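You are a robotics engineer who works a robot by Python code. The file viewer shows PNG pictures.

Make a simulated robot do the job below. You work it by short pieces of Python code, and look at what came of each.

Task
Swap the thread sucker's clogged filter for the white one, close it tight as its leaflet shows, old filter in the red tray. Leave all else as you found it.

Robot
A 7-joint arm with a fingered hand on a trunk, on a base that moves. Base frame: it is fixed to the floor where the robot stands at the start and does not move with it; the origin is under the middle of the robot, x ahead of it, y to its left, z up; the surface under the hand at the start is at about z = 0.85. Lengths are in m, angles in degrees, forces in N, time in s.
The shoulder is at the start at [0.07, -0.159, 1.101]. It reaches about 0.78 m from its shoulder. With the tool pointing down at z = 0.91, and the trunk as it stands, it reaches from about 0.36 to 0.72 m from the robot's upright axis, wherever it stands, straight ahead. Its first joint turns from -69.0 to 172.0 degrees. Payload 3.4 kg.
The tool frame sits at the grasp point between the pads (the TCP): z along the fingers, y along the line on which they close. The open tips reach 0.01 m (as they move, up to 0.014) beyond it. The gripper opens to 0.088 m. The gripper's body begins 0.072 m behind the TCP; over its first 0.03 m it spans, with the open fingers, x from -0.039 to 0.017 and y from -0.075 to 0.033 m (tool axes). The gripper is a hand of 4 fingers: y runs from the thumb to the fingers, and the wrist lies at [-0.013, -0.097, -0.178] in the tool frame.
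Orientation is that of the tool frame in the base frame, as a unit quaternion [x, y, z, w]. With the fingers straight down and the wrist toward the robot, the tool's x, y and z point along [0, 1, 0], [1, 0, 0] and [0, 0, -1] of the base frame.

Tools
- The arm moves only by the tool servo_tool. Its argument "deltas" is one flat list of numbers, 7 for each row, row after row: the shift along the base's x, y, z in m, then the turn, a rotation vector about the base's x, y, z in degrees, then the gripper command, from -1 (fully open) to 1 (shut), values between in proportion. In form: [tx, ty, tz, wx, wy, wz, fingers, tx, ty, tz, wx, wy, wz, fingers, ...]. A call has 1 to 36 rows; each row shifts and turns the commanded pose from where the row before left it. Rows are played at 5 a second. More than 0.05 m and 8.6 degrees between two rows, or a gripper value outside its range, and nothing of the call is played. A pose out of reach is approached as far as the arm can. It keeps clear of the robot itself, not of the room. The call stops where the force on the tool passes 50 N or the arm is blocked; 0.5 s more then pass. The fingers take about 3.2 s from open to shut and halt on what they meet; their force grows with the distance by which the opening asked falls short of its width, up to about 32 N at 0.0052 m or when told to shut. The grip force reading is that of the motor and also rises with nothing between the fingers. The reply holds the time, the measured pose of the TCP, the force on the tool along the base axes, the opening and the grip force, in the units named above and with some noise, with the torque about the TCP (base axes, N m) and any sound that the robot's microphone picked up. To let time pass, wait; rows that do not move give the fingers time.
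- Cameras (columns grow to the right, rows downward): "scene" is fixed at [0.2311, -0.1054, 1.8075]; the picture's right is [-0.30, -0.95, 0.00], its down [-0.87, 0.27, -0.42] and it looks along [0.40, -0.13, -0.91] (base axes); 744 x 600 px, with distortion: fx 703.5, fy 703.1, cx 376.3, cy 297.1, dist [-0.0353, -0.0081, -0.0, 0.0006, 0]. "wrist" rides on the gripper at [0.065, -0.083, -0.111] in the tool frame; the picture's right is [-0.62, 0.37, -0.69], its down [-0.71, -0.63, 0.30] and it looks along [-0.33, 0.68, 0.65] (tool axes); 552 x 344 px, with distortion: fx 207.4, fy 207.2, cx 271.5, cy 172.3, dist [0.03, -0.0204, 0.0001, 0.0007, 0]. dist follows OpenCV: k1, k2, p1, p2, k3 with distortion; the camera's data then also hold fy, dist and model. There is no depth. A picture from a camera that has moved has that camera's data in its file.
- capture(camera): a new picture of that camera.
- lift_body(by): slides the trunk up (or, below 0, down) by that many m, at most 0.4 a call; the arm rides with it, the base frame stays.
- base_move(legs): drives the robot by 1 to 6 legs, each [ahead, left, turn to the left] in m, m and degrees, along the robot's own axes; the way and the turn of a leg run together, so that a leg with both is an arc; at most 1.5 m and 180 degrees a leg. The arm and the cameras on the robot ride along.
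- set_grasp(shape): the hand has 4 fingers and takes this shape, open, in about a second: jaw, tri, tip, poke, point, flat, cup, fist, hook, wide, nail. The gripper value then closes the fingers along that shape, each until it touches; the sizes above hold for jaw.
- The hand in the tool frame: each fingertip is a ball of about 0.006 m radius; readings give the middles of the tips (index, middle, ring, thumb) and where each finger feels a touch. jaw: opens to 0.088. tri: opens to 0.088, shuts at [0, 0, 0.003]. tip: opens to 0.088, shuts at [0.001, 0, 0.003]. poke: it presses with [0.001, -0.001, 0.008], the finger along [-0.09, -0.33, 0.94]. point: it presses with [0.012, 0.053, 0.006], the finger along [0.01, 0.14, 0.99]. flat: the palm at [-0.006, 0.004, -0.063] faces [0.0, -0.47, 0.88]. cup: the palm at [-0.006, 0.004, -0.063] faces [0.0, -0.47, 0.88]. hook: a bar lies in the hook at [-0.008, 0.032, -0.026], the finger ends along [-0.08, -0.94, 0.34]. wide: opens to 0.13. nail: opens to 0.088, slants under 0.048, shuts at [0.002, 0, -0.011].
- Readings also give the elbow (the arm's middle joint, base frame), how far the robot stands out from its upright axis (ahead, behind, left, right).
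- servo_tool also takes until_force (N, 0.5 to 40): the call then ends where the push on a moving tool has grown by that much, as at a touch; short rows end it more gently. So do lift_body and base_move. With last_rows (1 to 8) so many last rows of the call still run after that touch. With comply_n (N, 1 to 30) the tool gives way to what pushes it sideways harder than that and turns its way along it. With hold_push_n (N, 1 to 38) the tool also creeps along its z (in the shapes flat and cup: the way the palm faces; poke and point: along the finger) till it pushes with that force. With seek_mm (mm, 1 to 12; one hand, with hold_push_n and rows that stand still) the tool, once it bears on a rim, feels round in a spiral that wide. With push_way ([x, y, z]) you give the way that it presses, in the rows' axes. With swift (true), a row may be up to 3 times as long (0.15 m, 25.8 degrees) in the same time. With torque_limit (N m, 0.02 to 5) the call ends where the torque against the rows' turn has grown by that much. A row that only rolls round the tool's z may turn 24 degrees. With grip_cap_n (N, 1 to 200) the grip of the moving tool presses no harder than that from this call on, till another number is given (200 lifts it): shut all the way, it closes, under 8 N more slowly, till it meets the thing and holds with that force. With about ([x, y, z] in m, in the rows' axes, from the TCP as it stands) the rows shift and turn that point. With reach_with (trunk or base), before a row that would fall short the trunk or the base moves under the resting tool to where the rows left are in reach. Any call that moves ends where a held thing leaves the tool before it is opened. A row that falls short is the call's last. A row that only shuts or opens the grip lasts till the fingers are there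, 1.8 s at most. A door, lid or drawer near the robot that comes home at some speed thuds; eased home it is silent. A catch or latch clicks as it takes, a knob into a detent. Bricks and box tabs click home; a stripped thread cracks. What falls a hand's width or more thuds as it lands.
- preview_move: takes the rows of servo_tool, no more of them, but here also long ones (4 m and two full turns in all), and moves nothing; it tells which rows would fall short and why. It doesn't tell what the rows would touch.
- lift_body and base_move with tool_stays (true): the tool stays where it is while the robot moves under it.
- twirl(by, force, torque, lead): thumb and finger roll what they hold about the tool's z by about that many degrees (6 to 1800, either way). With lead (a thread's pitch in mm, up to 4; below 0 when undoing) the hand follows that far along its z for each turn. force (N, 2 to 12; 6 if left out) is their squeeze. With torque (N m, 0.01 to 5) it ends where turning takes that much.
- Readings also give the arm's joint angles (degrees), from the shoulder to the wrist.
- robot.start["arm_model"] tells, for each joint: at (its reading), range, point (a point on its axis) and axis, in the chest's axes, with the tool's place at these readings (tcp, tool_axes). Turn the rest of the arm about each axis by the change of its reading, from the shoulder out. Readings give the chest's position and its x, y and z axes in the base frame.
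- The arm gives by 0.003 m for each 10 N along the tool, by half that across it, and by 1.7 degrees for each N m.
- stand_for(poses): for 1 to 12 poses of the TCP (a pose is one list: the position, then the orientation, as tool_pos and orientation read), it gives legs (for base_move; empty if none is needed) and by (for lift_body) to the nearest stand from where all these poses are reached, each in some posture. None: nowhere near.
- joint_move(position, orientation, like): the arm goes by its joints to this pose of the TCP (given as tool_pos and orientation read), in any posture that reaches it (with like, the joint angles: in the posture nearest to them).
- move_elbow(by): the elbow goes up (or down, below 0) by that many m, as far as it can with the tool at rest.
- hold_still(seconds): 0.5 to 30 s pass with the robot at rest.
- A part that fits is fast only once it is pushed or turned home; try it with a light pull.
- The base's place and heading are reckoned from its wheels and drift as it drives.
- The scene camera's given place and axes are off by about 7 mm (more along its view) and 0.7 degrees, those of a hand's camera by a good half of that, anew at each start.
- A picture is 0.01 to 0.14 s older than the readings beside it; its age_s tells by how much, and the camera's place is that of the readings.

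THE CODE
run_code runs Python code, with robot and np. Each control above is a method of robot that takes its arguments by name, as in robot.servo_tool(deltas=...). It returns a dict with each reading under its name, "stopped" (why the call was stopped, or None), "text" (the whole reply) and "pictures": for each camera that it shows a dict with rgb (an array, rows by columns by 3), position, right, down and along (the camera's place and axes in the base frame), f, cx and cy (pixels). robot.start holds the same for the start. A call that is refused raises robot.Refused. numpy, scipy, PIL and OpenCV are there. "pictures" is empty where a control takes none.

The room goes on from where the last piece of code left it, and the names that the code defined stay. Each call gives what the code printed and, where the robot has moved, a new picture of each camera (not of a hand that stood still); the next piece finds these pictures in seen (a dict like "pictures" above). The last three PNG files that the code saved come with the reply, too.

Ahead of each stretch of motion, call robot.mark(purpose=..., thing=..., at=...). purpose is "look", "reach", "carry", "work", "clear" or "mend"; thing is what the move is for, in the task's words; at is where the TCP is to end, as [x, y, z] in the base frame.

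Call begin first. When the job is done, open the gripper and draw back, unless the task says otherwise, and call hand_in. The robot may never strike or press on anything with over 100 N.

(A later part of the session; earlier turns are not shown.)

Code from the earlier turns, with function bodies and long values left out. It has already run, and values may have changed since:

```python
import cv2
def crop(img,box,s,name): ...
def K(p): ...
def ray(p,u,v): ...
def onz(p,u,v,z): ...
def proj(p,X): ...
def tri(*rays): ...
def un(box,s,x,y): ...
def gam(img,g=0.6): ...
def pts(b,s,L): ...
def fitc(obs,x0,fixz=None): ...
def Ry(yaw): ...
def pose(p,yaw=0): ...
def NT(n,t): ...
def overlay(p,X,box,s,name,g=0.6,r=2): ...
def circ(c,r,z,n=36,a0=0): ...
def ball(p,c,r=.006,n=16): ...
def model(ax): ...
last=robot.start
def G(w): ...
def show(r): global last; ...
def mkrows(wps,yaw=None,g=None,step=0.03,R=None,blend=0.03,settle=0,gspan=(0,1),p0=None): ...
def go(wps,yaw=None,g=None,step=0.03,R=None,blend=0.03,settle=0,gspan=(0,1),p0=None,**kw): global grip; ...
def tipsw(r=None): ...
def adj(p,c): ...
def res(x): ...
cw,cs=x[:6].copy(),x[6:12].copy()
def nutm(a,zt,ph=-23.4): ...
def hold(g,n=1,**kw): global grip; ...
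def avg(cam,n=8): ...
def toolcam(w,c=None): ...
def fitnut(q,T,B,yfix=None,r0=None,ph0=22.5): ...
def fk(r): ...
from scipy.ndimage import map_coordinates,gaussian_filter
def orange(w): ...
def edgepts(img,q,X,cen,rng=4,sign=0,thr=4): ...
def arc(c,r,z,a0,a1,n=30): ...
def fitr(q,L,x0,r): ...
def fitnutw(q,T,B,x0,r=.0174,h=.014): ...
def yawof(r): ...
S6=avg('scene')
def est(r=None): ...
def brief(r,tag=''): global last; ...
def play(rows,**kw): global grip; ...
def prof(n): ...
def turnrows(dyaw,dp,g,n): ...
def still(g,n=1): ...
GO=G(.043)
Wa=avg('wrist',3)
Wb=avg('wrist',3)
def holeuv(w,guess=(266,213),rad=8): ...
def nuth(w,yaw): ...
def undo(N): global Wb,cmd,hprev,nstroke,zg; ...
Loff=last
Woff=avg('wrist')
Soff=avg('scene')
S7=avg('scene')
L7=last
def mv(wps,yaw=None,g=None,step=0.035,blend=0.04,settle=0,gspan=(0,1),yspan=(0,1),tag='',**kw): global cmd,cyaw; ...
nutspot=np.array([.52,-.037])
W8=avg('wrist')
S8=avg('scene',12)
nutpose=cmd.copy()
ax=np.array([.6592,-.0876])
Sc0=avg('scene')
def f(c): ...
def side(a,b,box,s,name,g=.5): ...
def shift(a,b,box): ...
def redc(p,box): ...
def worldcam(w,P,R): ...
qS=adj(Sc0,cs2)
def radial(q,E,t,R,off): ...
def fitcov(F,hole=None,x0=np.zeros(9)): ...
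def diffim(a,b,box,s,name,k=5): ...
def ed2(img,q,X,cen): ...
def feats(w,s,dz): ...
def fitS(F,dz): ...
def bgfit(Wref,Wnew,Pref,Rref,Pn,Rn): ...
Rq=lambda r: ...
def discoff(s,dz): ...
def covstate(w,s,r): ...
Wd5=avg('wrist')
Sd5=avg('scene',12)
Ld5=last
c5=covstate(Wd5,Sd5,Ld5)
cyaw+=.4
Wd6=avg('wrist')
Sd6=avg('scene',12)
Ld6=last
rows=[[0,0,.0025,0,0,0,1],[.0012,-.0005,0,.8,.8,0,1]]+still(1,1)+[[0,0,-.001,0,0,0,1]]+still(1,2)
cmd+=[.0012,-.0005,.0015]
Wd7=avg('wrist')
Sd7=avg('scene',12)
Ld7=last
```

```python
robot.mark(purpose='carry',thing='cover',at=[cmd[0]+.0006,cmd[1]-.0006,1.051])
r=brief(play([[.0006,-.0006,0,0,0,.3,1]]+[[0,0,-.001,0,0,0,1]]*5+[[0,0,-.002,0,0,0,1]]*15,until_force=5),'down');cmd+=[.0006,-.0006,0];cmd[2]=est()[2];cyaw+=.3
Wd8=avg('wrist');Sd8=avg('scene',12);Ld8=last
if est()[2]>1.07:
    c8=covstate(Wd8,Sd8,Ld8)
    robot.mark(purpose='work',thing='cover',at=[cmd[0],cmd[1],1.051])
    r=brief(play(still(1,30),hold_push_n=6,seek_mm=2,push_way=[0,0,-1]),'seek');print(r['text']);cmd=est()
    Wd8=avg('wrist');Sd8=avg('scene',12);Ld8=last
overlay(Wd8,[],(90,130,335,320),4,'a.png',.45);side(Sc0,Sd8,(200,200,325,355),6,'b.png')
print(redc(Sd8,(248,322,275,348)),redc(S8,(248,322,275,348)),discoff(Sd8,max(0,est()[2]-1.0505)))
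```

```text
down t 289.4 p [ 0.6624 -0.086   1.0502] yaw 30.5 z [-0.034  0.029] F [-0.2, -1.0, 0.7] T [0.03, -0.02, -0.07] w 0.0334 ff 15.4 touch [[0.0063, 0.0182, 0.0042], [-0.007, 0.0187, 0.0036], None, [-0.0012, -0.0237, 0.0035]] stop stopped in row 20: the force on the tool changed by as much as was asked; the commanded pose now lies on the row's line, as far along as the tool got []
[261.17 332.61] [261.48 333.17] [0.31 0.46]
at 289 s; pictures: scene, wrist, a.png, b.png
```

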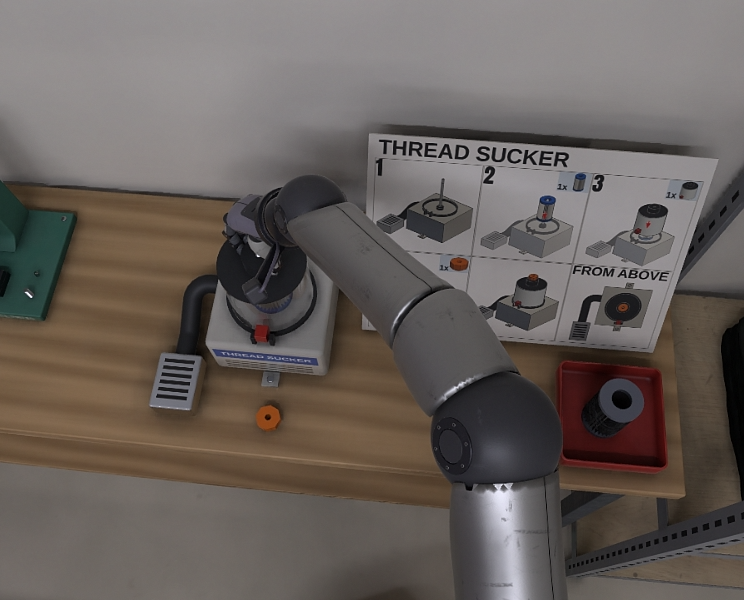

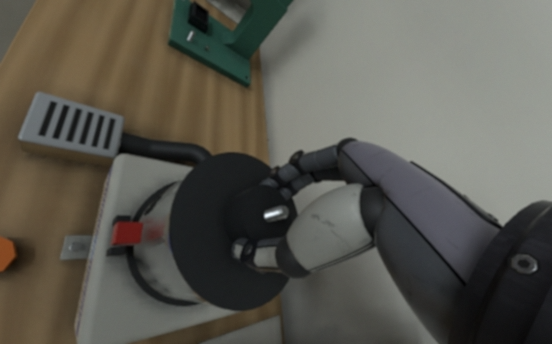

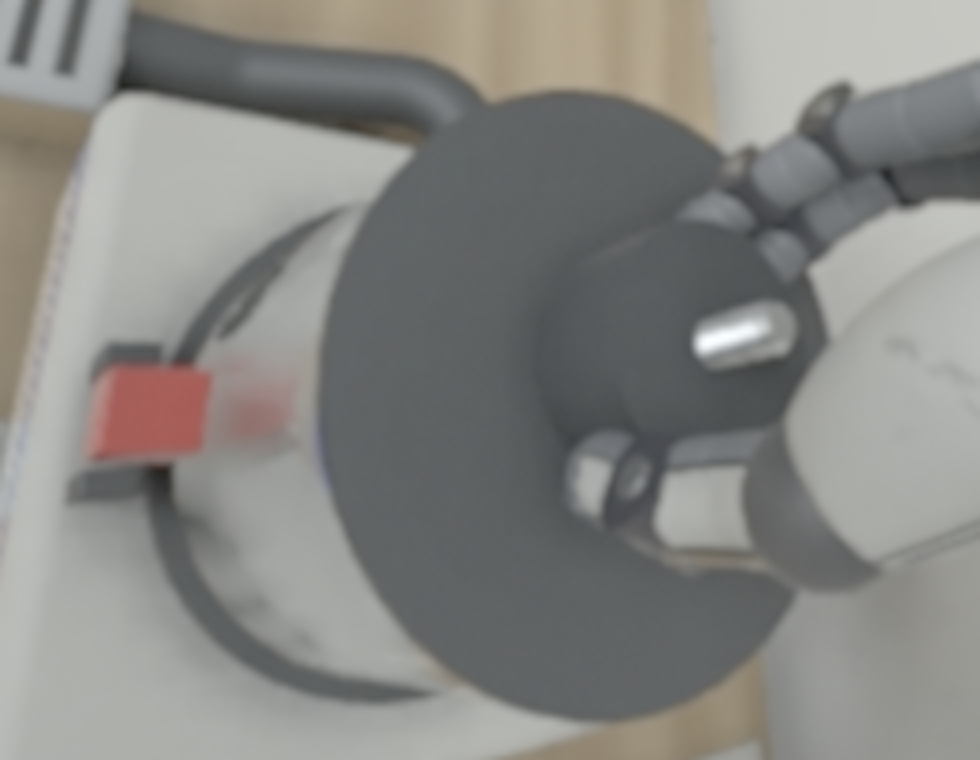

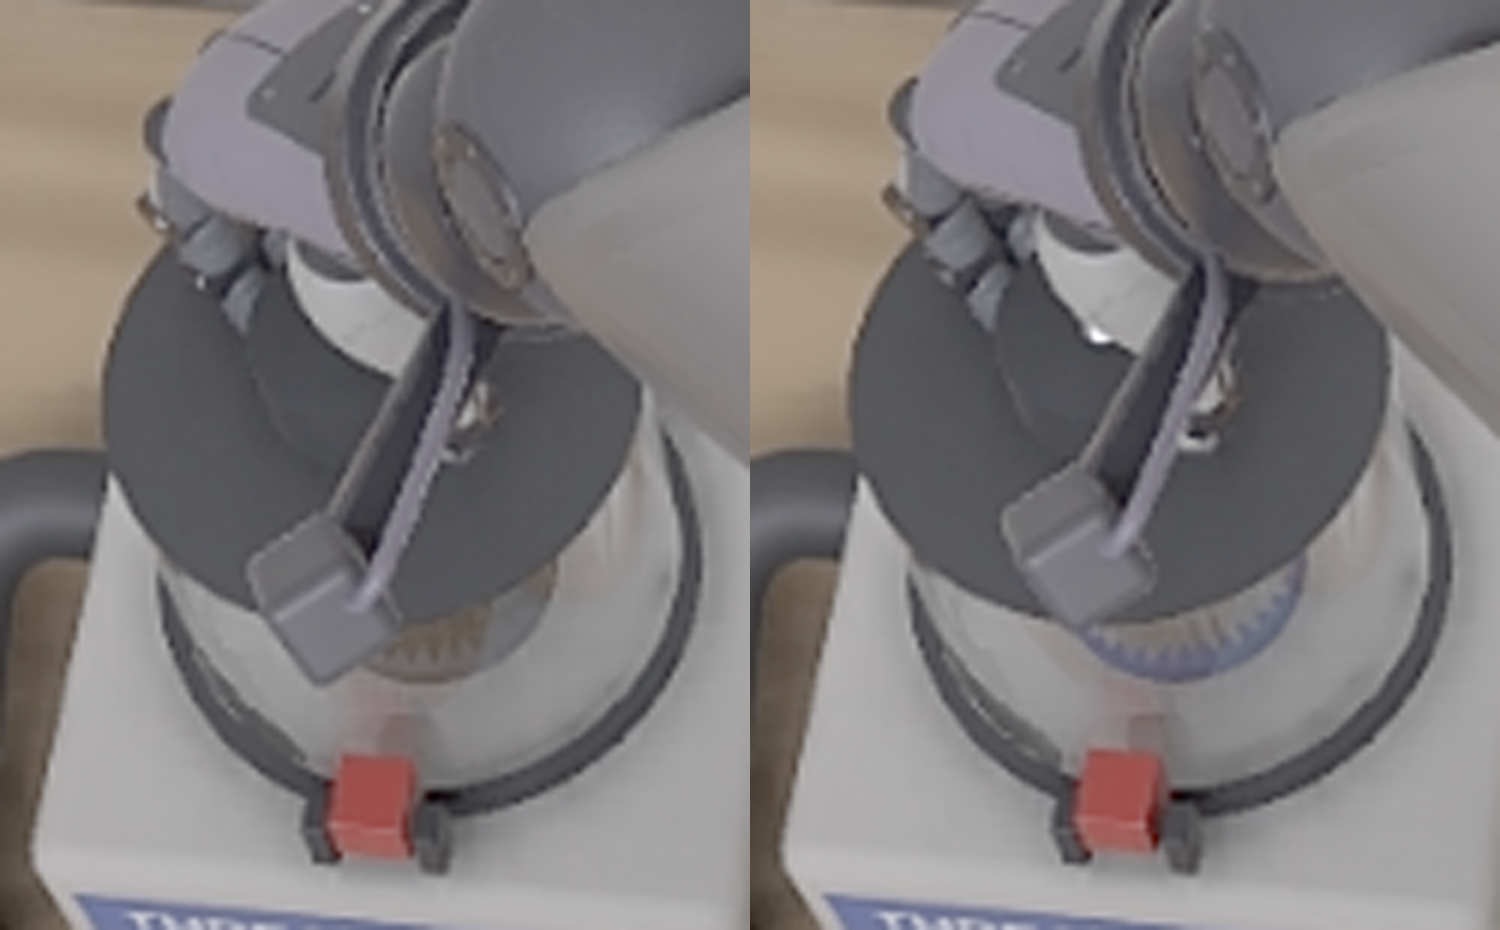

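```python
robot.mark(purpose='clear',thing='cover',at=[cmd[0],cmd[1],1.1])
brief(play(still(G(.064),1)),'open');cmd[2]=est()[2]
robot.mark(purpose='reach',thing='orange nut',at=list(map(float,nutpose)))
rows,g1=mkrows([[cmd[0],cmd[1],1.125],[*nutspot,1.115],[*nutspot,.93]],yaw=43.6,g=-1,step=.03,blend=.04,settle=1,gspan=(.1,.9),p0=cmd)
r=brief(play(rows),'over nut');cmd=np.array([*nutspot,.93]);cyaw=43.6
brief(robot.set_grasp(shape='tip'),'tip');grip=-1.
Se=avg('scene',12);We=avg('wrist')
side(S8,Se,(200,215,345,385),5,'b.png')
print(redc(Se,(248,322,275,348)),redc(S8,(248,322,275,348)),discoff(Se,0),discoff(S8,0))
overlay(adj(We,cw),nutm(nutspot,.8675),(150,170,290,290),7,'a.png')
```

```text
open t 290.7 p [ 0.6619 -0.0863  1.05  ] yaw 30.7 z [-0.034  0.029] F [-0.28, -0.13, 0.54] T [-0.02, 0.0, -0.04] w 0.0652 ff 0.1 touch None stop None []
over nut t 295.1 p [ 0.5198 -0.0376  0.9289] yaw 43.7 z [ 0.001 -0.003] F [-0.2, 0.8, -0.3] T [0.01, -0.02, 0.01] w 0.0872 ff 0.1 touch None stop None []
tip t 296.0 p [ 0.5195 -0.0372  0.9289] yaw 43.7 z [ 0.001 -0.003] F [0.6, 0.8, -0.4] T [0.04, -0.01, 0.05] w 0.0871 ff 0.1 touch None stop None []
[261.08 332.22] [261.48 333.17] [0.26 0.53] [-0.69  0.74]
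at 296 s; pictures: scene, wrist, b.png, a.png
```

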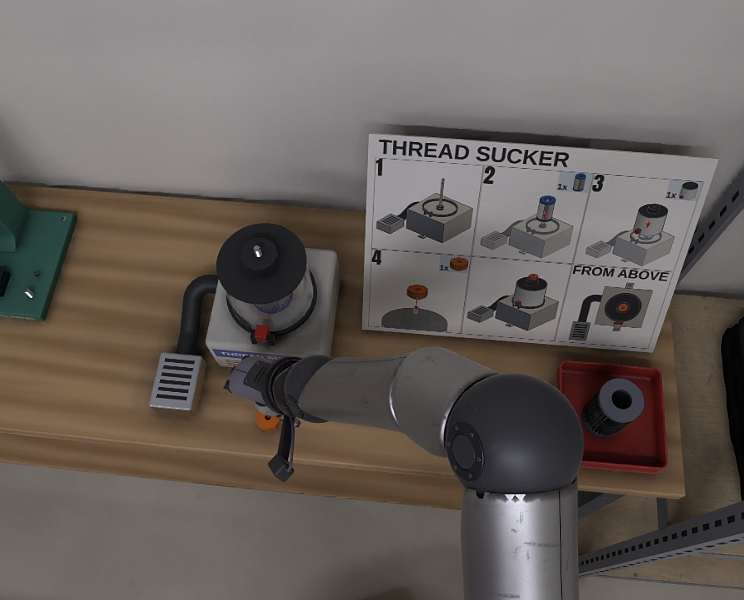

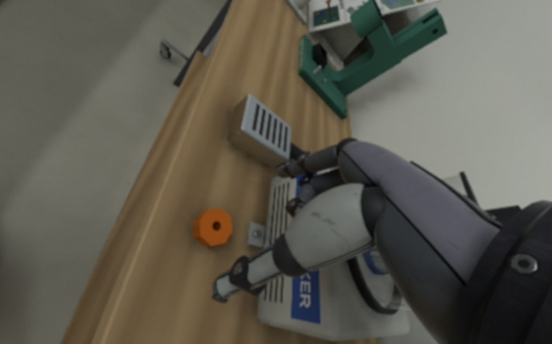

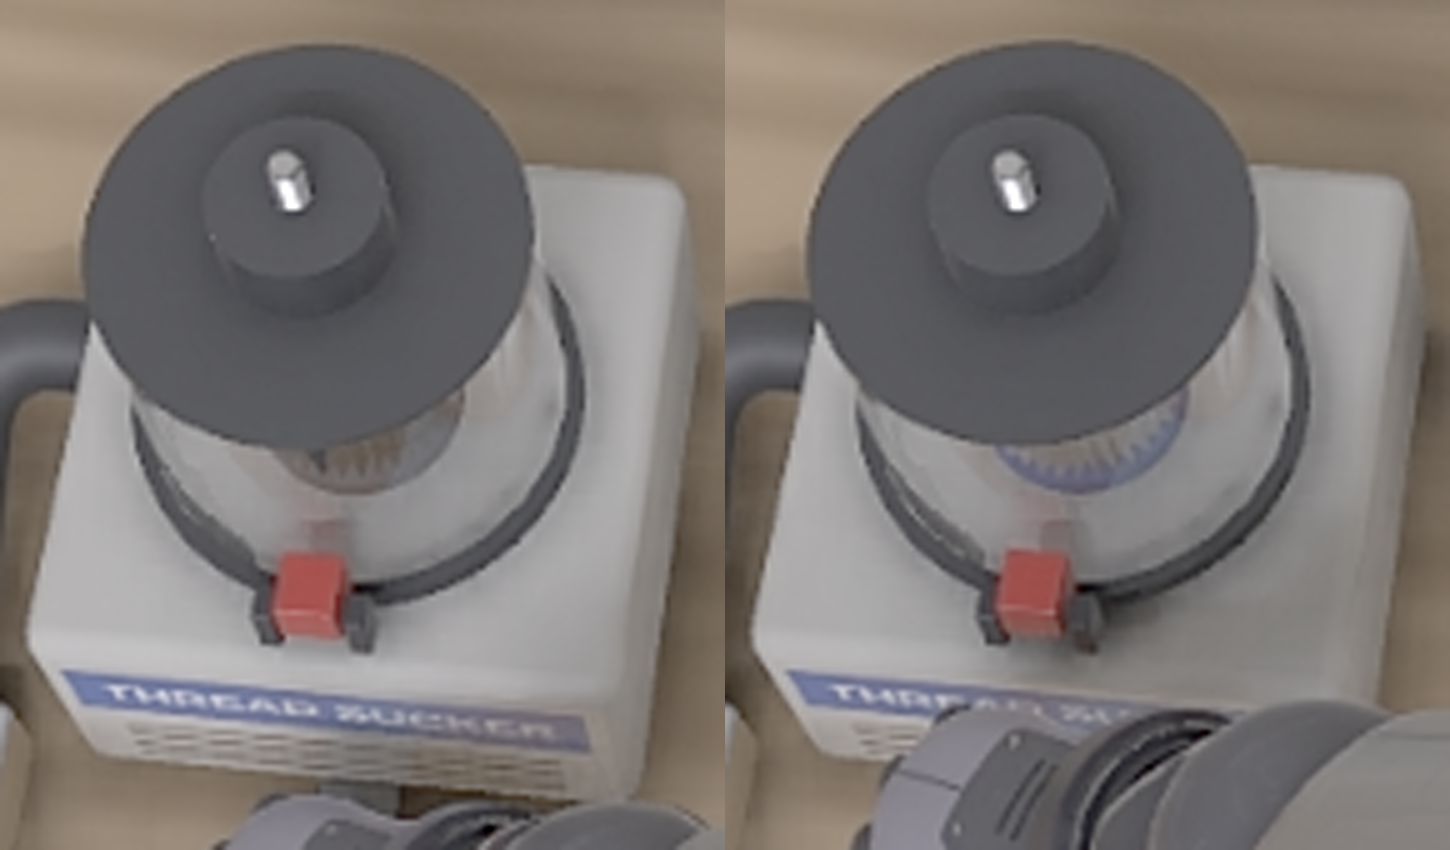

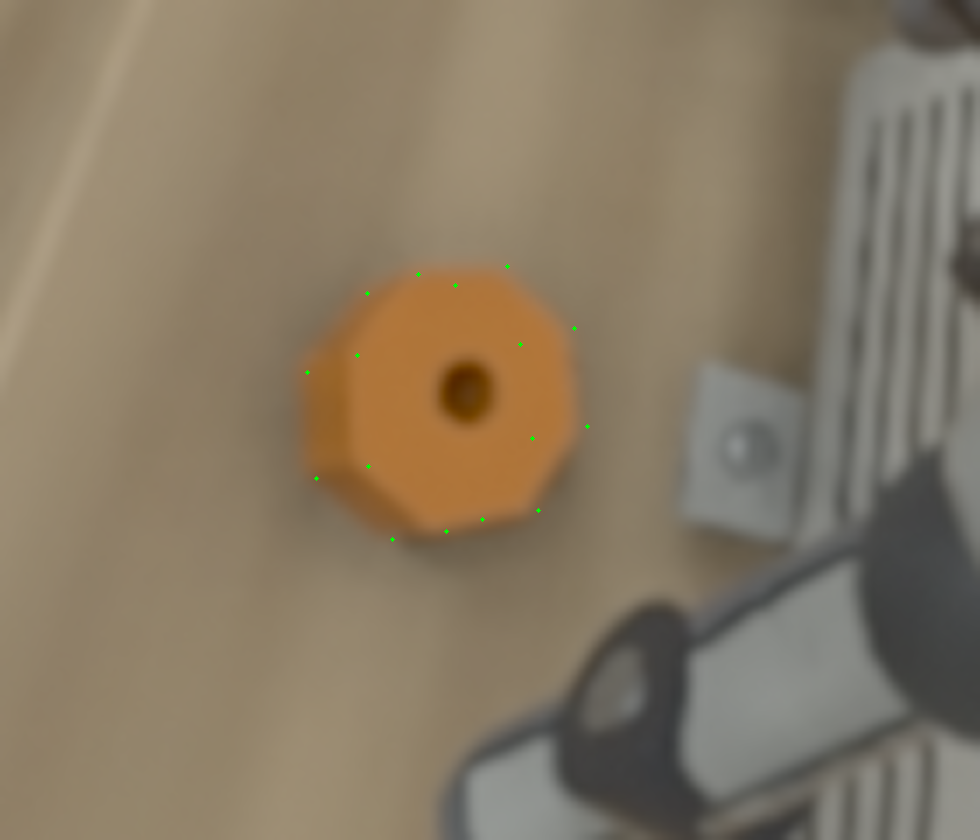

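```python
robot.mark(purpose='reach',thing='orange nut',at=[.52,-.0362,.8655])
r=mv([[.52,-.0362,.8655]],g=G(.044),step=.014,settle=2,gspan=(0,.8),tag='at nut')
Wg=avg('wrist');print(holeuv(Wg),holeuv(W8),holeuv(Woff),holeuv(Wa))
side(W8,Wg,(215,170,305,265),8,'a.png')
```

```text
at nut t 298.2 p [ 0.5201 -0.0361  0.8652] yaw 43.7 z [ 0.001 -0.003] F [0.29, -0.23, 0.05] T [0.03, 0.0, 0.0] w 0.0427 ff 0.0 touch None stop None []
(np.float64(264.7303176552623), np.float64(213.4106207774789)) (np.float64(266.26860183591), np.float64(212.38473552325908)) (np.float64(266.24007577548366), np.float64(212.528250111856)) (np.float64(266.62594652373787), np.float64(212.15514917289636))
at 298 s; pictures: scene, wrist, a.png
```

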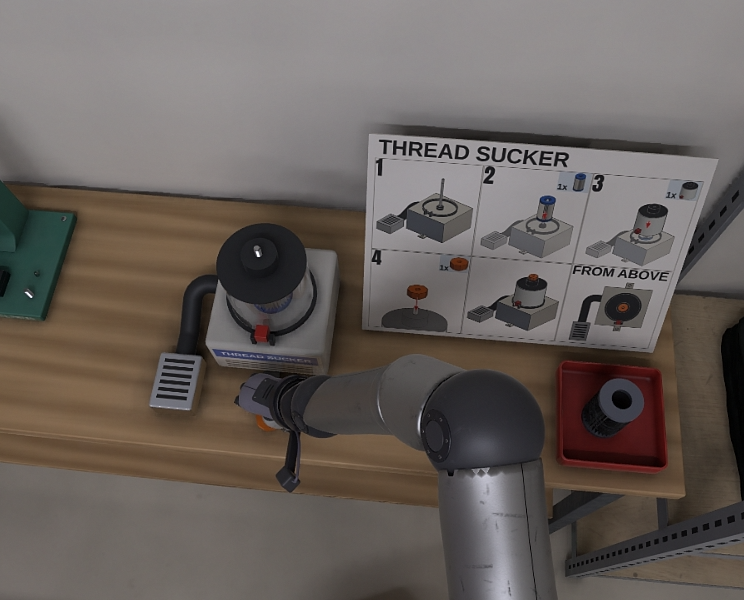

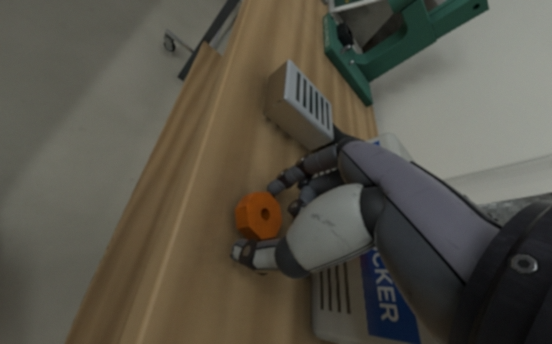

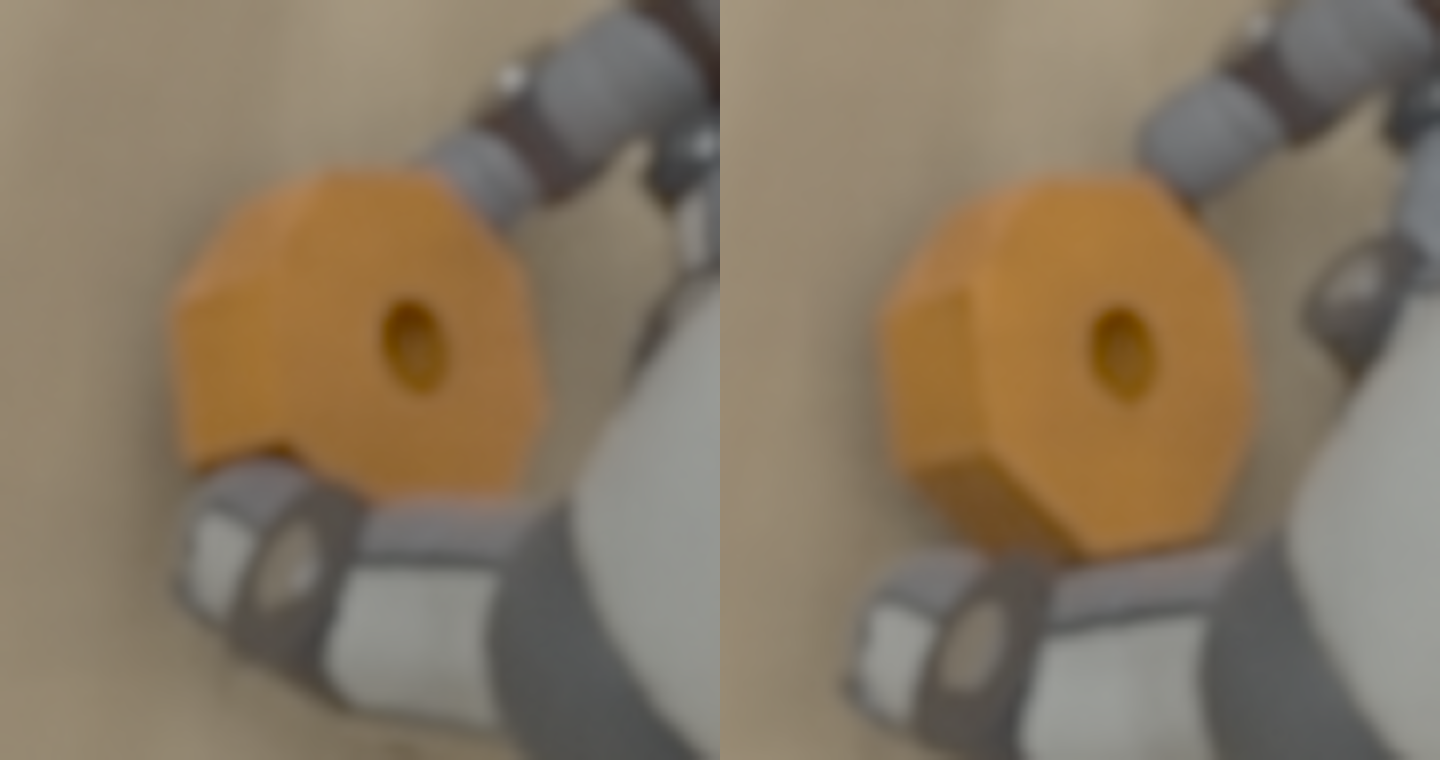

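```python
r=brief(play([[-.0003,-.0003,-.0007,0,0,0,grip]]+still(1,4),grip_cap_n=9),'grip');cmd+=[-.0003,-.0003,-.0007]
robot.mark(purpose='carry',thing='orange nut',at=[.6594,-.0874,1.078])
if r.get('touch') and r['touch'][3] is not None and r['touch'][0] is not None:
    r=mv([[cmd[0],cmd[1],1.125],[.6594,-.0874,1.12],[.6594,-.0874,1.090]],blend=[.06,.02],step=.03,settle=3,tag='over rod')
Wh=avg('wrist');Sh=avg('scene',12);Lh=last
print(holeuv(Wh),holeuv(Woff),est(Loff))
side(Woff,Wh,(205,170,305,265),7,'a.png');side(Soff,Sh,(230,215,290,280),12,'b.png')
def nutS(s,zt):
    g=proj(qS,[*ax,zt])[0];uv=holeuv(s,g,4.5);return (onz(qS,*uv,zt)[:2]-ax)*1000
print(nutS(S6,1.0788),nutS(Soff,est(Loff)[2]+.003),nutS(S7,est(L7)[2]+.003),nutS(Sh,est()[2]+.003))
```

```text
grip t 300.2 p [ 0.5199 -0.0365  0.864 ] yaw 43.7 z [ 0.001 -0.003] F [-0.06, -0.1, -0.05] T [-0.01, 0.0, -0.01] w 0.0271 ff 8.9 touch [[0.0001, 0.0148, 0.0028], None, None, [-0.0004, -0.0156, 0.002]] stop None []
over rod t 304.1 p [ 0.6593 -0.0867  1.0887] yaw 43.8 z [-0.009 -0.005] F [0.21, -0.02, -0.08] T [-0.01, 0.03, 0.01] w 0.0271 ff 9.1 touch [[0.0, 0.0152, 0.0033], None, None, [0.0003, -0.0162, 0.0023]] stop None []
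(np.float64(266.0787218067869), np.float64(212.2426258590308)) (np.float64(266.24007577548366), np.float64(212.528250111856)) [ 0.6587 -0.0874  1.079 ]
[-0.0365  0.3585] [0.3467 0.4119] [0.5792 1.6487] [0.3257 1.4773]
at 304 s; pictures: scene, wrist, a.png, b.png
```

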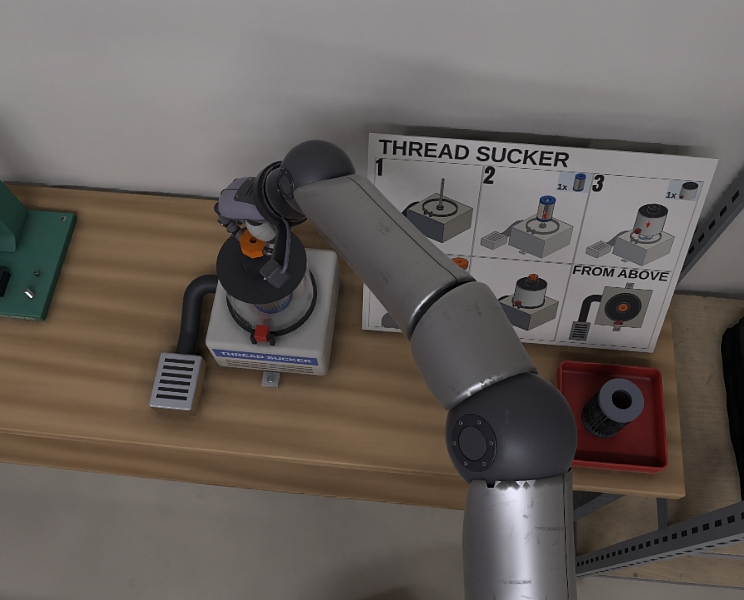

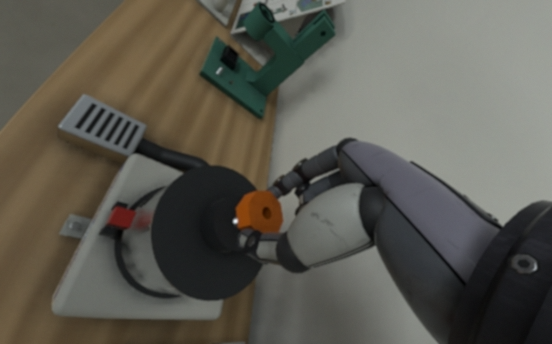

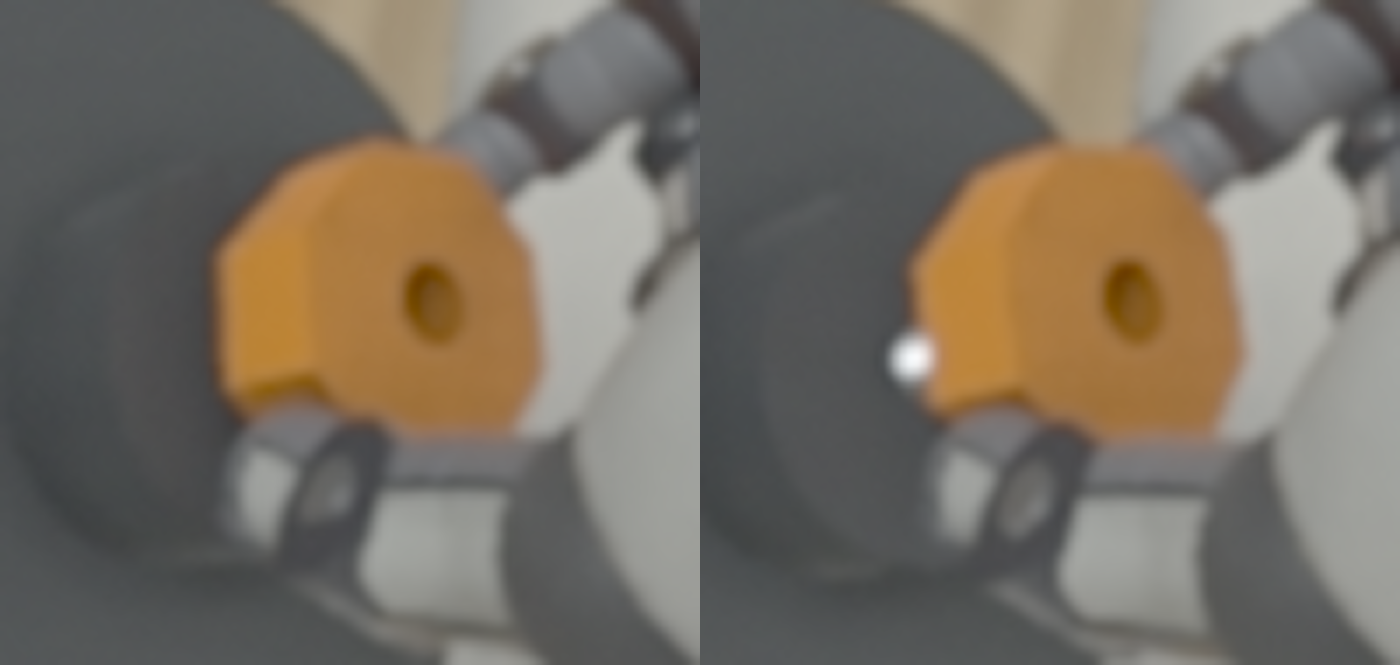

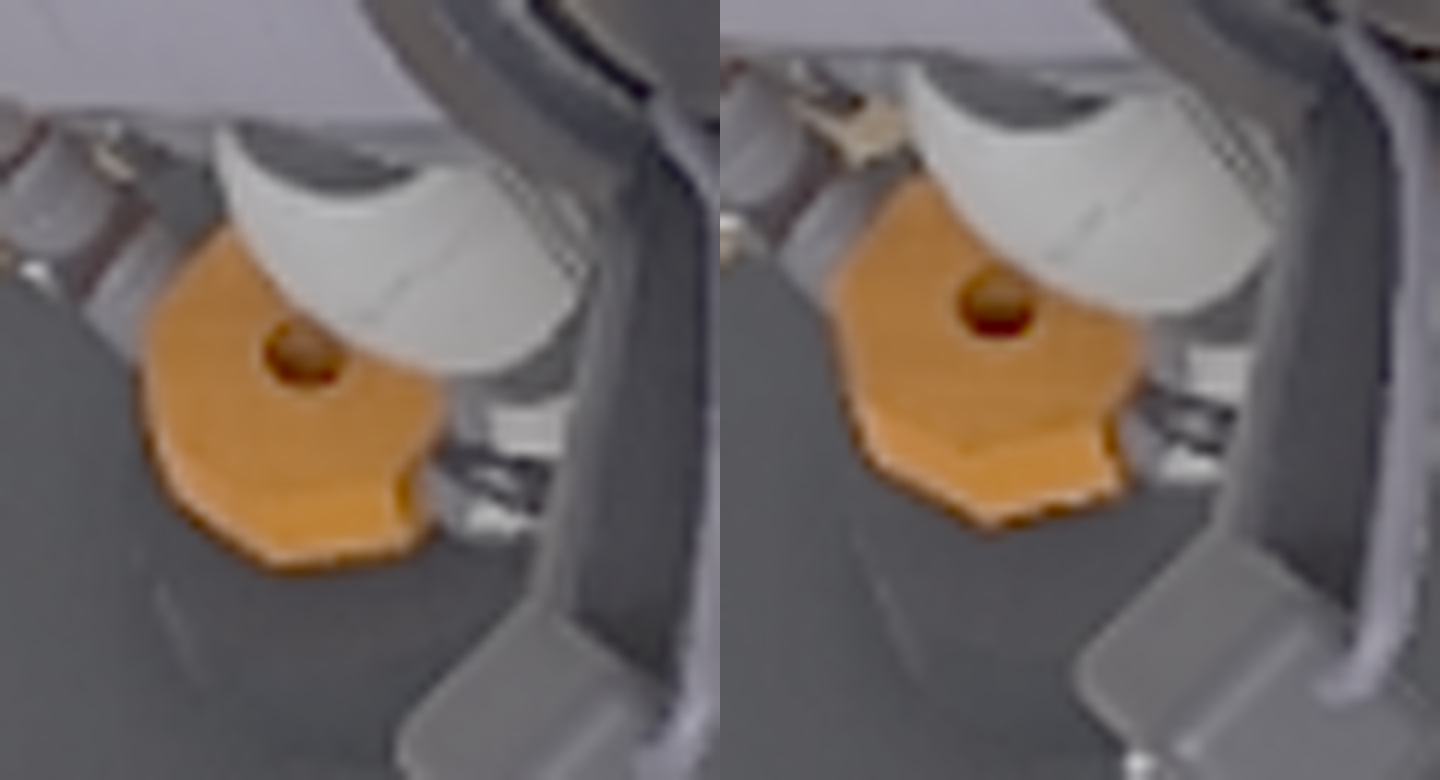

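```python
robot.mark(purpose='carry',thing='orange nut',at=[.6592,-.0884,1.0775])
r=brief(play([[-.0002,-.001,0,.2,-.3,0,1]]+[[0,0,-.0015,0,0,0,1]]*13,until_force=3),'down')
cmd+=[-.0002,-.001,0];cmd[2]=est()[2] if r['stopped'] else cmd[2]-.0195
Wi=avg('wrist');Si=avg('scene',12)
print(nuth(Wi,43.6),nutS(Si,est()[2]+.003))
side(Woff,Wi,(205,170,305,265),7,'a.png');side(Soff,Si,(230,215,290,280),12,'b.png')
```

```text
down t 307.3 p [ 0.6595 -0.0874  1.0749] yaw 43.8 z [ 0.002 -0.005] F [1.2, 1.0, 0.7] T [0.03, -0.01, 0.03] w 0.0272 ff 8.8 touch [[0.0001, 0.0161, 0.0029], None, None, [0.0003, -0.0163, 0.0019]] stop stopped in row 13: the force on the tool changed by as much as was asked; the commanded pose now lies on the row's line, as far along as the tool got []
(np.float64(4.37), array([267. , 211.6])) [2.0121 0.7404]
at 307 s; pictures: scene, wrist, a.png, b.png
```

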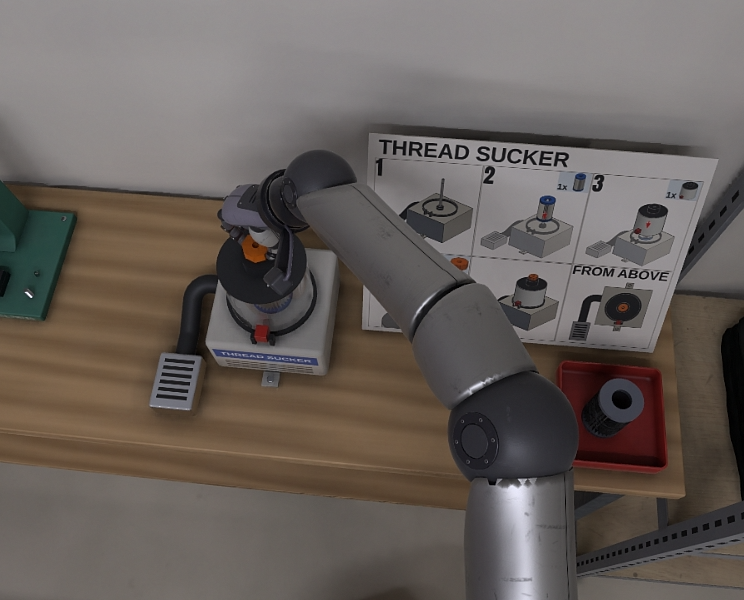

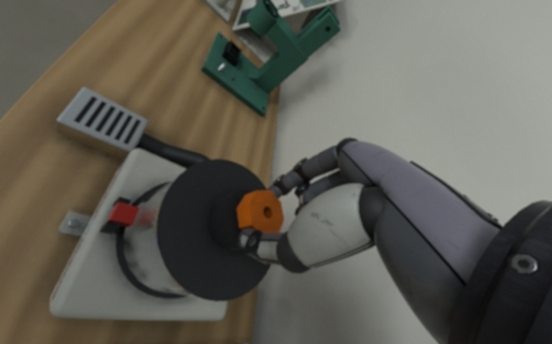

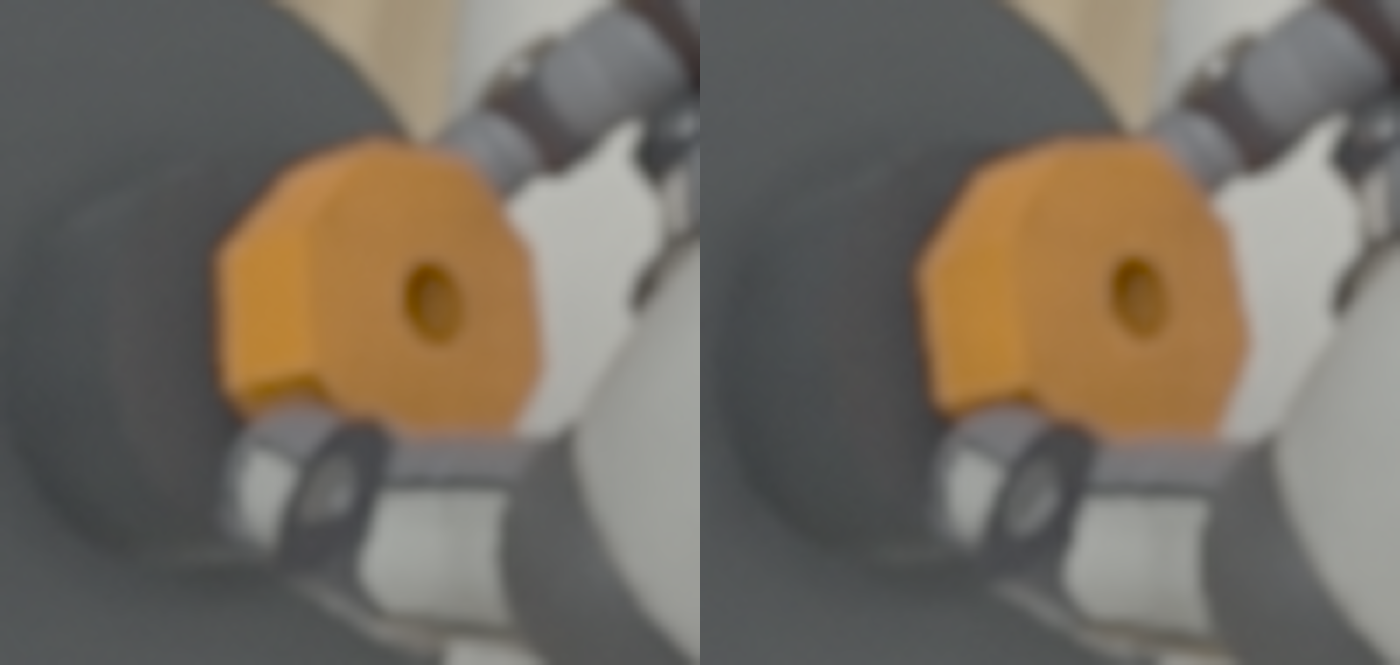

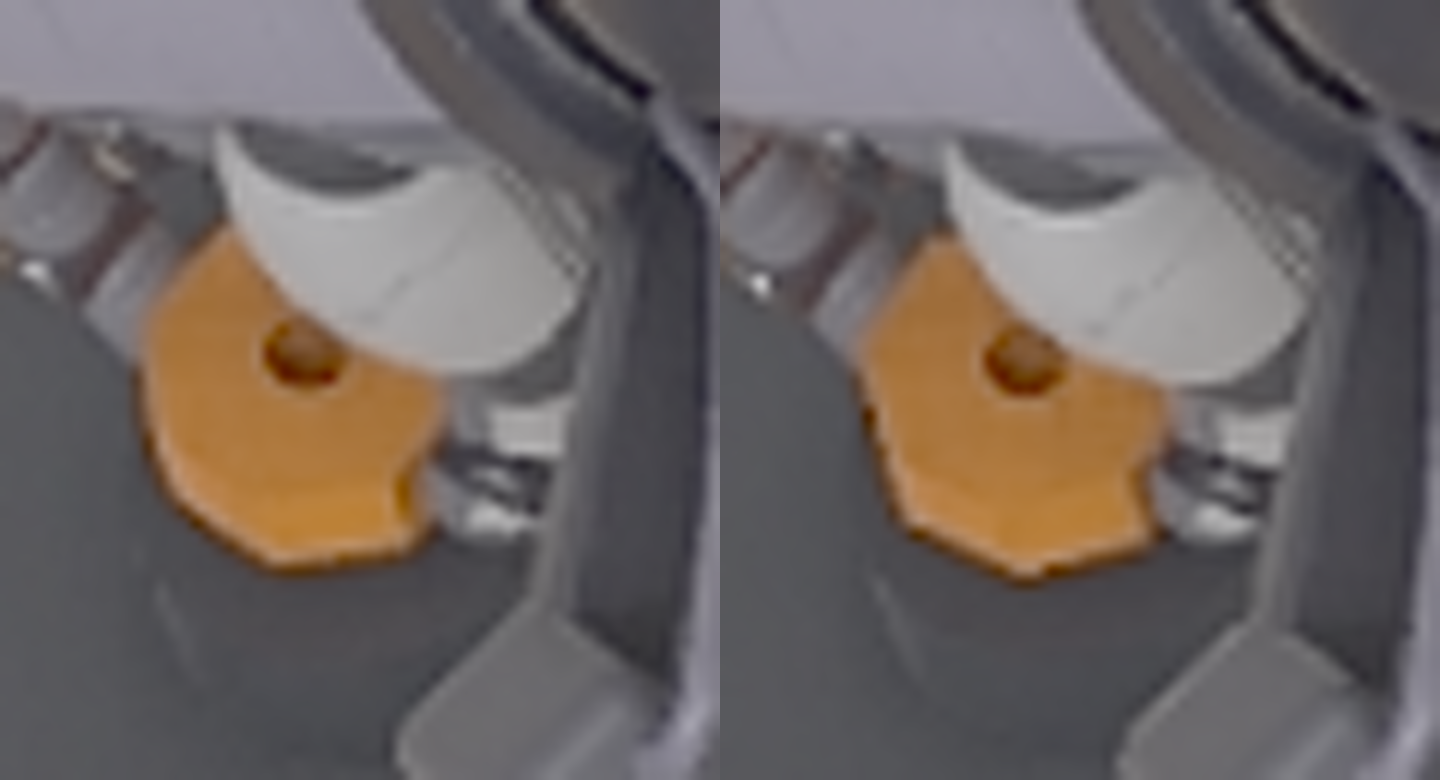

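```python
robot.mark(purpose='work',thing='orange nut',at=[.6594,-.0878,1.0755])
print(cmd)
r=brief(play([[.0002,.0003,-.0007,0,0,0,1]]+turnrows(-90,[0,0,-.0005],1,9)+still(1,2),torque_limit=.2),'turn');cmd+=[.0002,.0003,-.0012]
Wj=avg('wrist',4);print(nuth(Wj,-46.4))
if not r['stopped']:
    cyaw=-46.4
    r=brief(play([[0,0,.002,0,0,0,1]]*2+still(1,3)),'pull');cmd[2]+=.004
    Wk=avg('wrist',4);print(nuth(Wk,-46.4))
    side(Wj,Wk,(205,170,305,265),7,'a.png')
```

```text
[ 0.6592 -0.0884  1.0749]
turn t 310.5 p [ 0.6591 -0.0884  1.0749] yaw -46.1 z [-0.005 -0.004] F [0.7, -1.31, 2.77] T [0.0, -0.02, 0.04] w 0.0274 ff 8.7 touch [[0.0006, 0.0158, 0.0025], None, None, [-0.0006, -0.0161, 0.0029]] stop None []
(np.float64(4.22), array([267.4, 212.3]))
pull t 311.6 p [ 0.6599 -0.0883  1.0775] yaw -46.1 z [-0.009 -0.004] F [-1.09, -1.39, -3.4] T [-0.02, -0.02, 0.02] w 0.0275 ff 8.5 touch [[-0.0002, 0.0162, 0.0035], None, None, [-0.0004, -0.0151, 0.002]] stop None []
(np.float64(4.33), array([266.3, 213.1]))
at 312 s; pictures: scene, wrist, a.png
```

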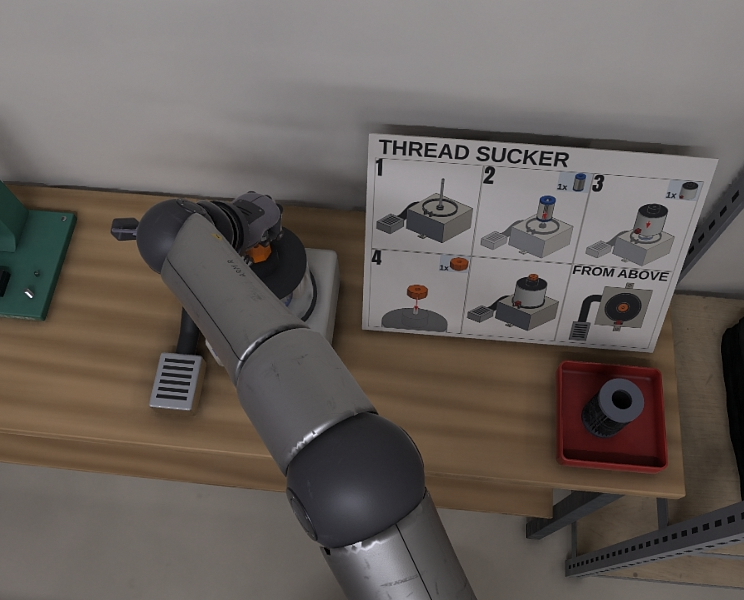

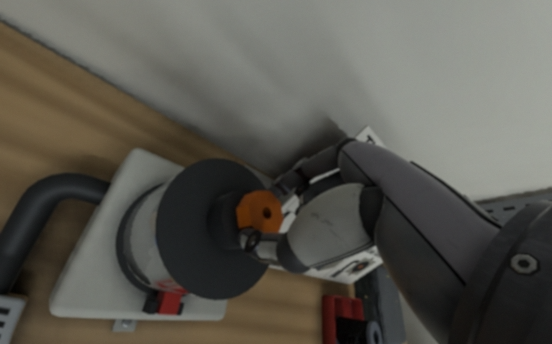

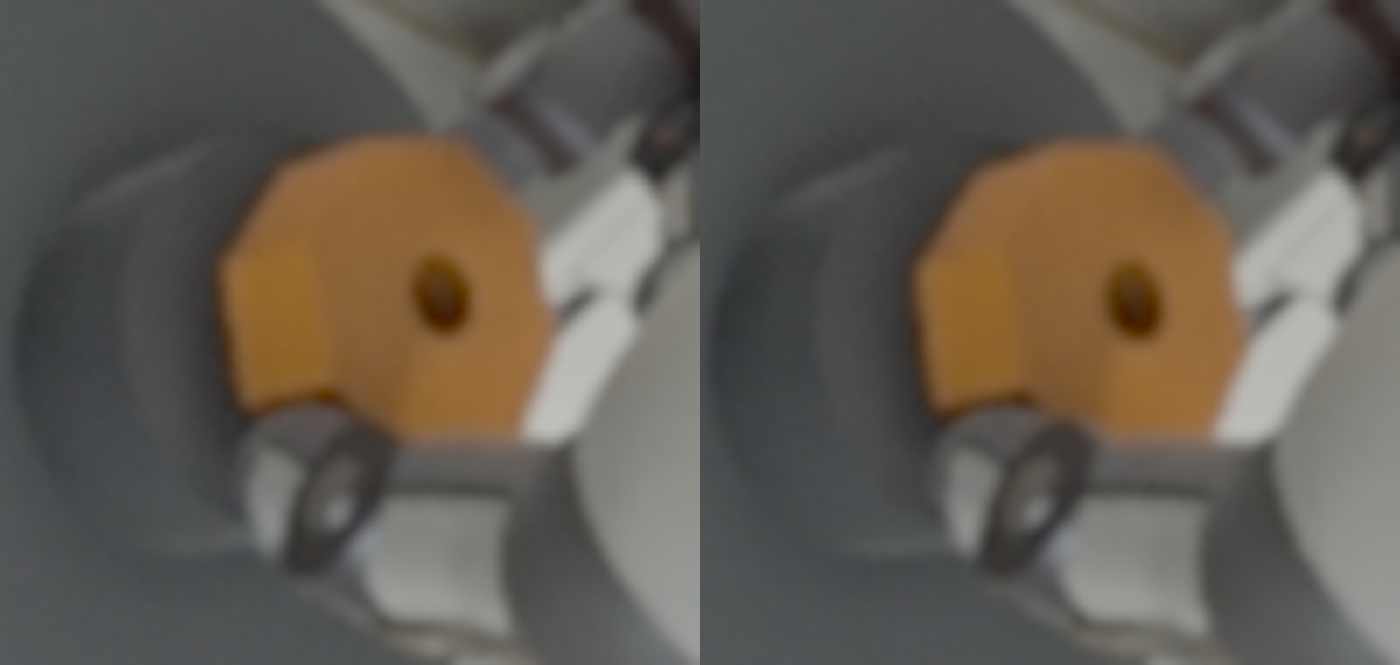

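```python
zg=1.0757;ns=1
def nutphase(w):
    q=toolcam(w);m=gaussian_filter(((w['rgb'][...,0]-w['rgb'][...,2])/(w['rgb'].sum(2)+10)),.5)
    uv=holeuv(w);c=onz(q,*uv,-.0028);best=[]
    for ph in np.arange(0,45,1.):
        V=np.vstack([circ(c,.0174,-.0028,8,ph),circ(c,.0174,.0112,8,ph)]);pr=proj(q,V)
        hull=cv2.convexHull(((pr-[220,175])*8+3.5).astype(np.int32));M=np.zeros((720,720),np.float32);cv2.fillConvexPoly(M,hull,1.)
        M=gaussian_filter(cv2.resize(M,(90,90),interpolation=cv2.INTER_AREA),1.)[:52]
        best.append(np.corrcoef(M.ravel(),np.clip(m[175:227,220:310],.1,.45).ravel())[0,1])
    return int(np.argmax(best))
print(nutphase(Wk),nutphase(Wh),nutphase(Woff))
def doup(N,lim=.15):
    global cmd,zg,ns,Wb,cyaw
    for i in range(N):
        tgt=np.array([.6596,-.0879,zg])
        r=play(still(GO,1)+turnrows(43.6-cyaw,tgt-cmd,GO,7)+still(GO,1)+still(1,2),grip_cap_n=10);cmd=tgt.copy();cyaw=43.6
        if r['stopped']: brief(r,'back');break
        d=np.array([-.0002,-.0007,-.000375])
        r=play(turnrows(-90,d,1,8 if ns<11 else 12)+still(1,2),torque_limit=lim);ns+=1
        brief(r,str(ns));Wb=avg('wrist',3);ph=nutphase(Wb);print('   h',nuth(Wb,yawof(r)),'phase',ph)
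        if r['stopped']: cyaw=yawof(r);break
        cmd+=d;zg-=.000375;cyaw=-46.4
        if abs(r['wrist_torque'][2])>.12 or np.hypot(*r['mean force'][:2])>6: print('break');break
robot.mark(purpose='work',thing='orange nut',at=[.6594,-.0884,1.0715])
doup(10)
overlay(Wb,[],(205,165,315,275),6,'b.png')
```

```text
24 22 34
2 t 319.4 p [ 0.6592 -0.0886  1.0764] yaw -46.2 z [-0.001  0.004] F [3.08, -0.12, 0.06] T [-0.03, -0.05, 0.04] w 0.0242 ff 10.1 touch [[0.0003, 0.015, 0.0037], None, None, [0.0002, -0.0167, 0.002]] stop None []
   h (np.float64(3.62), array([265.8, 213.9])) phase 23
3 t 326.6 p [ 0.6598 -0.088   1.075 ] yaw -46.0 z [-0.001 -0.003] F [1.5, -0.83, 0.26] T [-0.02, -0.04, 0.06] w 0.0246 ff 9.6 touch [[-0.0016, 0.0152, 0.0024], None, None, [0.0012, -0.0169, 0.0024]] stop None []
   h (np.float64(3.52), array([266.8, 213.8])) phase 23
4 t 333.5 p [ 0.6591 -0.0879  1.0747] yaw -46.1 z [-0.003 -0.003] F [1.81, -1.49, 0.14] T [-0.03, -0.02, 0.04] w 0.0256 ff 10.0 touch [[0.0004, 0.0149, 0.0027], None, None, [0.0007, -0.0164, 0.002]] stop None []
   h (np.float64(3.54), array([267.3, 213.3])) phase 27
5 t 340.5 p [ 0.6598 -0.0879  1.0757] yaw -46.3 z [0.002 0.001] F [2.49, -1.45, 0.4] T [-0.05, -0.01, 0.04] w 0.0249 ff 10.1 touch [[-0.0002, 0.0154, 0.0046], None, None, [-0.0003, -0.016, 0.0022]] stop None []
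   h (np.float64(3.15), array([267.3, 213.9])) phase 24
6 t 347.7 p [ 0.6594 -0.0876  1.0745] yaw -46.0 z [-0.004  0.   ] F [1.73, 0.05, 0.73] T [0.02, -0.04, 0.02] w 0.0255 ff 9.7 touch [[-0.0008, 0.0155, 0.0024], None, None, [0.0, -0.016, 0.0021]] stop None []
   h (np.float64(2.94), array([267.6, 213.5])) phase 26
7 t 355.3 p [ 0.6594 -0.0873  1.074 ] yaw -46.6 z [-0.003  0.001] F [2.19, -1.73, 0.09] T [-0.02, -0.04, 0.03] w 0.0239 ff 10.5 touch [[-0.0002, 0.0162, 0.0032], None, None, [0.001, -0.0148, 0.0025]] stop None []
   h (np.float64(2.4), array([268.3, 212.4])) phase 26
8 t 362.3 p [ 0.6593 -0.0879  1.0735] yaw -46.5 z [0.001 0.003] F [3.36, -0.09, 0.27] T [0.01, -0.03, 0.07] w 0.0259 ff 9.8 touch [[-0.0007, 0.0159, 0.0031], None, None, [0.0001, -0.0158, 0.0032]] stop None []
   h (np.float64(1.86), array([267.9, 213.4])) phase 23
9 t 369.6 p [ 0.6589 -0.0876  1.0725] yaw -46.3 z [-0.001  0.002] F [3.11, -1.44, 0.05] T [-0.05, -0.01, 0.02] w 0.0259 ff 10.1 touch [[0.0017, 0.0164, 0.0031], None, None, [0.002, -0.0159, 0.0026]] stop None []
   h (np.float64(1.63), array([268.2, 212.5])) phase 24
10 t 376.7 p [ 0.6589 -0.0875  1.0729] yaw -46.5 z [ 0.003 -0.001] F [2.82, -0.09, 0.41] T [0.0, -0.02, 0.04] w 0.0263 ff 10.2 touch [[0.0012, 0.0155, 0.0033], None, None, [0.0014, -0.0147, 0.0015]] stop None []
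   h (np.float64(1.33), array([268.3, 211.8])) phase 23
11 t 384.0 p [ 0.6589 -0.0878  1.0703] yaw -46.6 z [0. 0.] F [4.03, 0.16, 0.17] T [0.0, -0.03, 0.02] w 0.0238 ff 9.9 touch [[-0.0004, 0.0153, 0.0042], None, None, [0.0018, -0.0156, 0.0037]] stop None []
   h (np.float64(1.16), array([269.1, 213.6])) phase 24
at 384 s; pictures: scene, wrist, b.png
```

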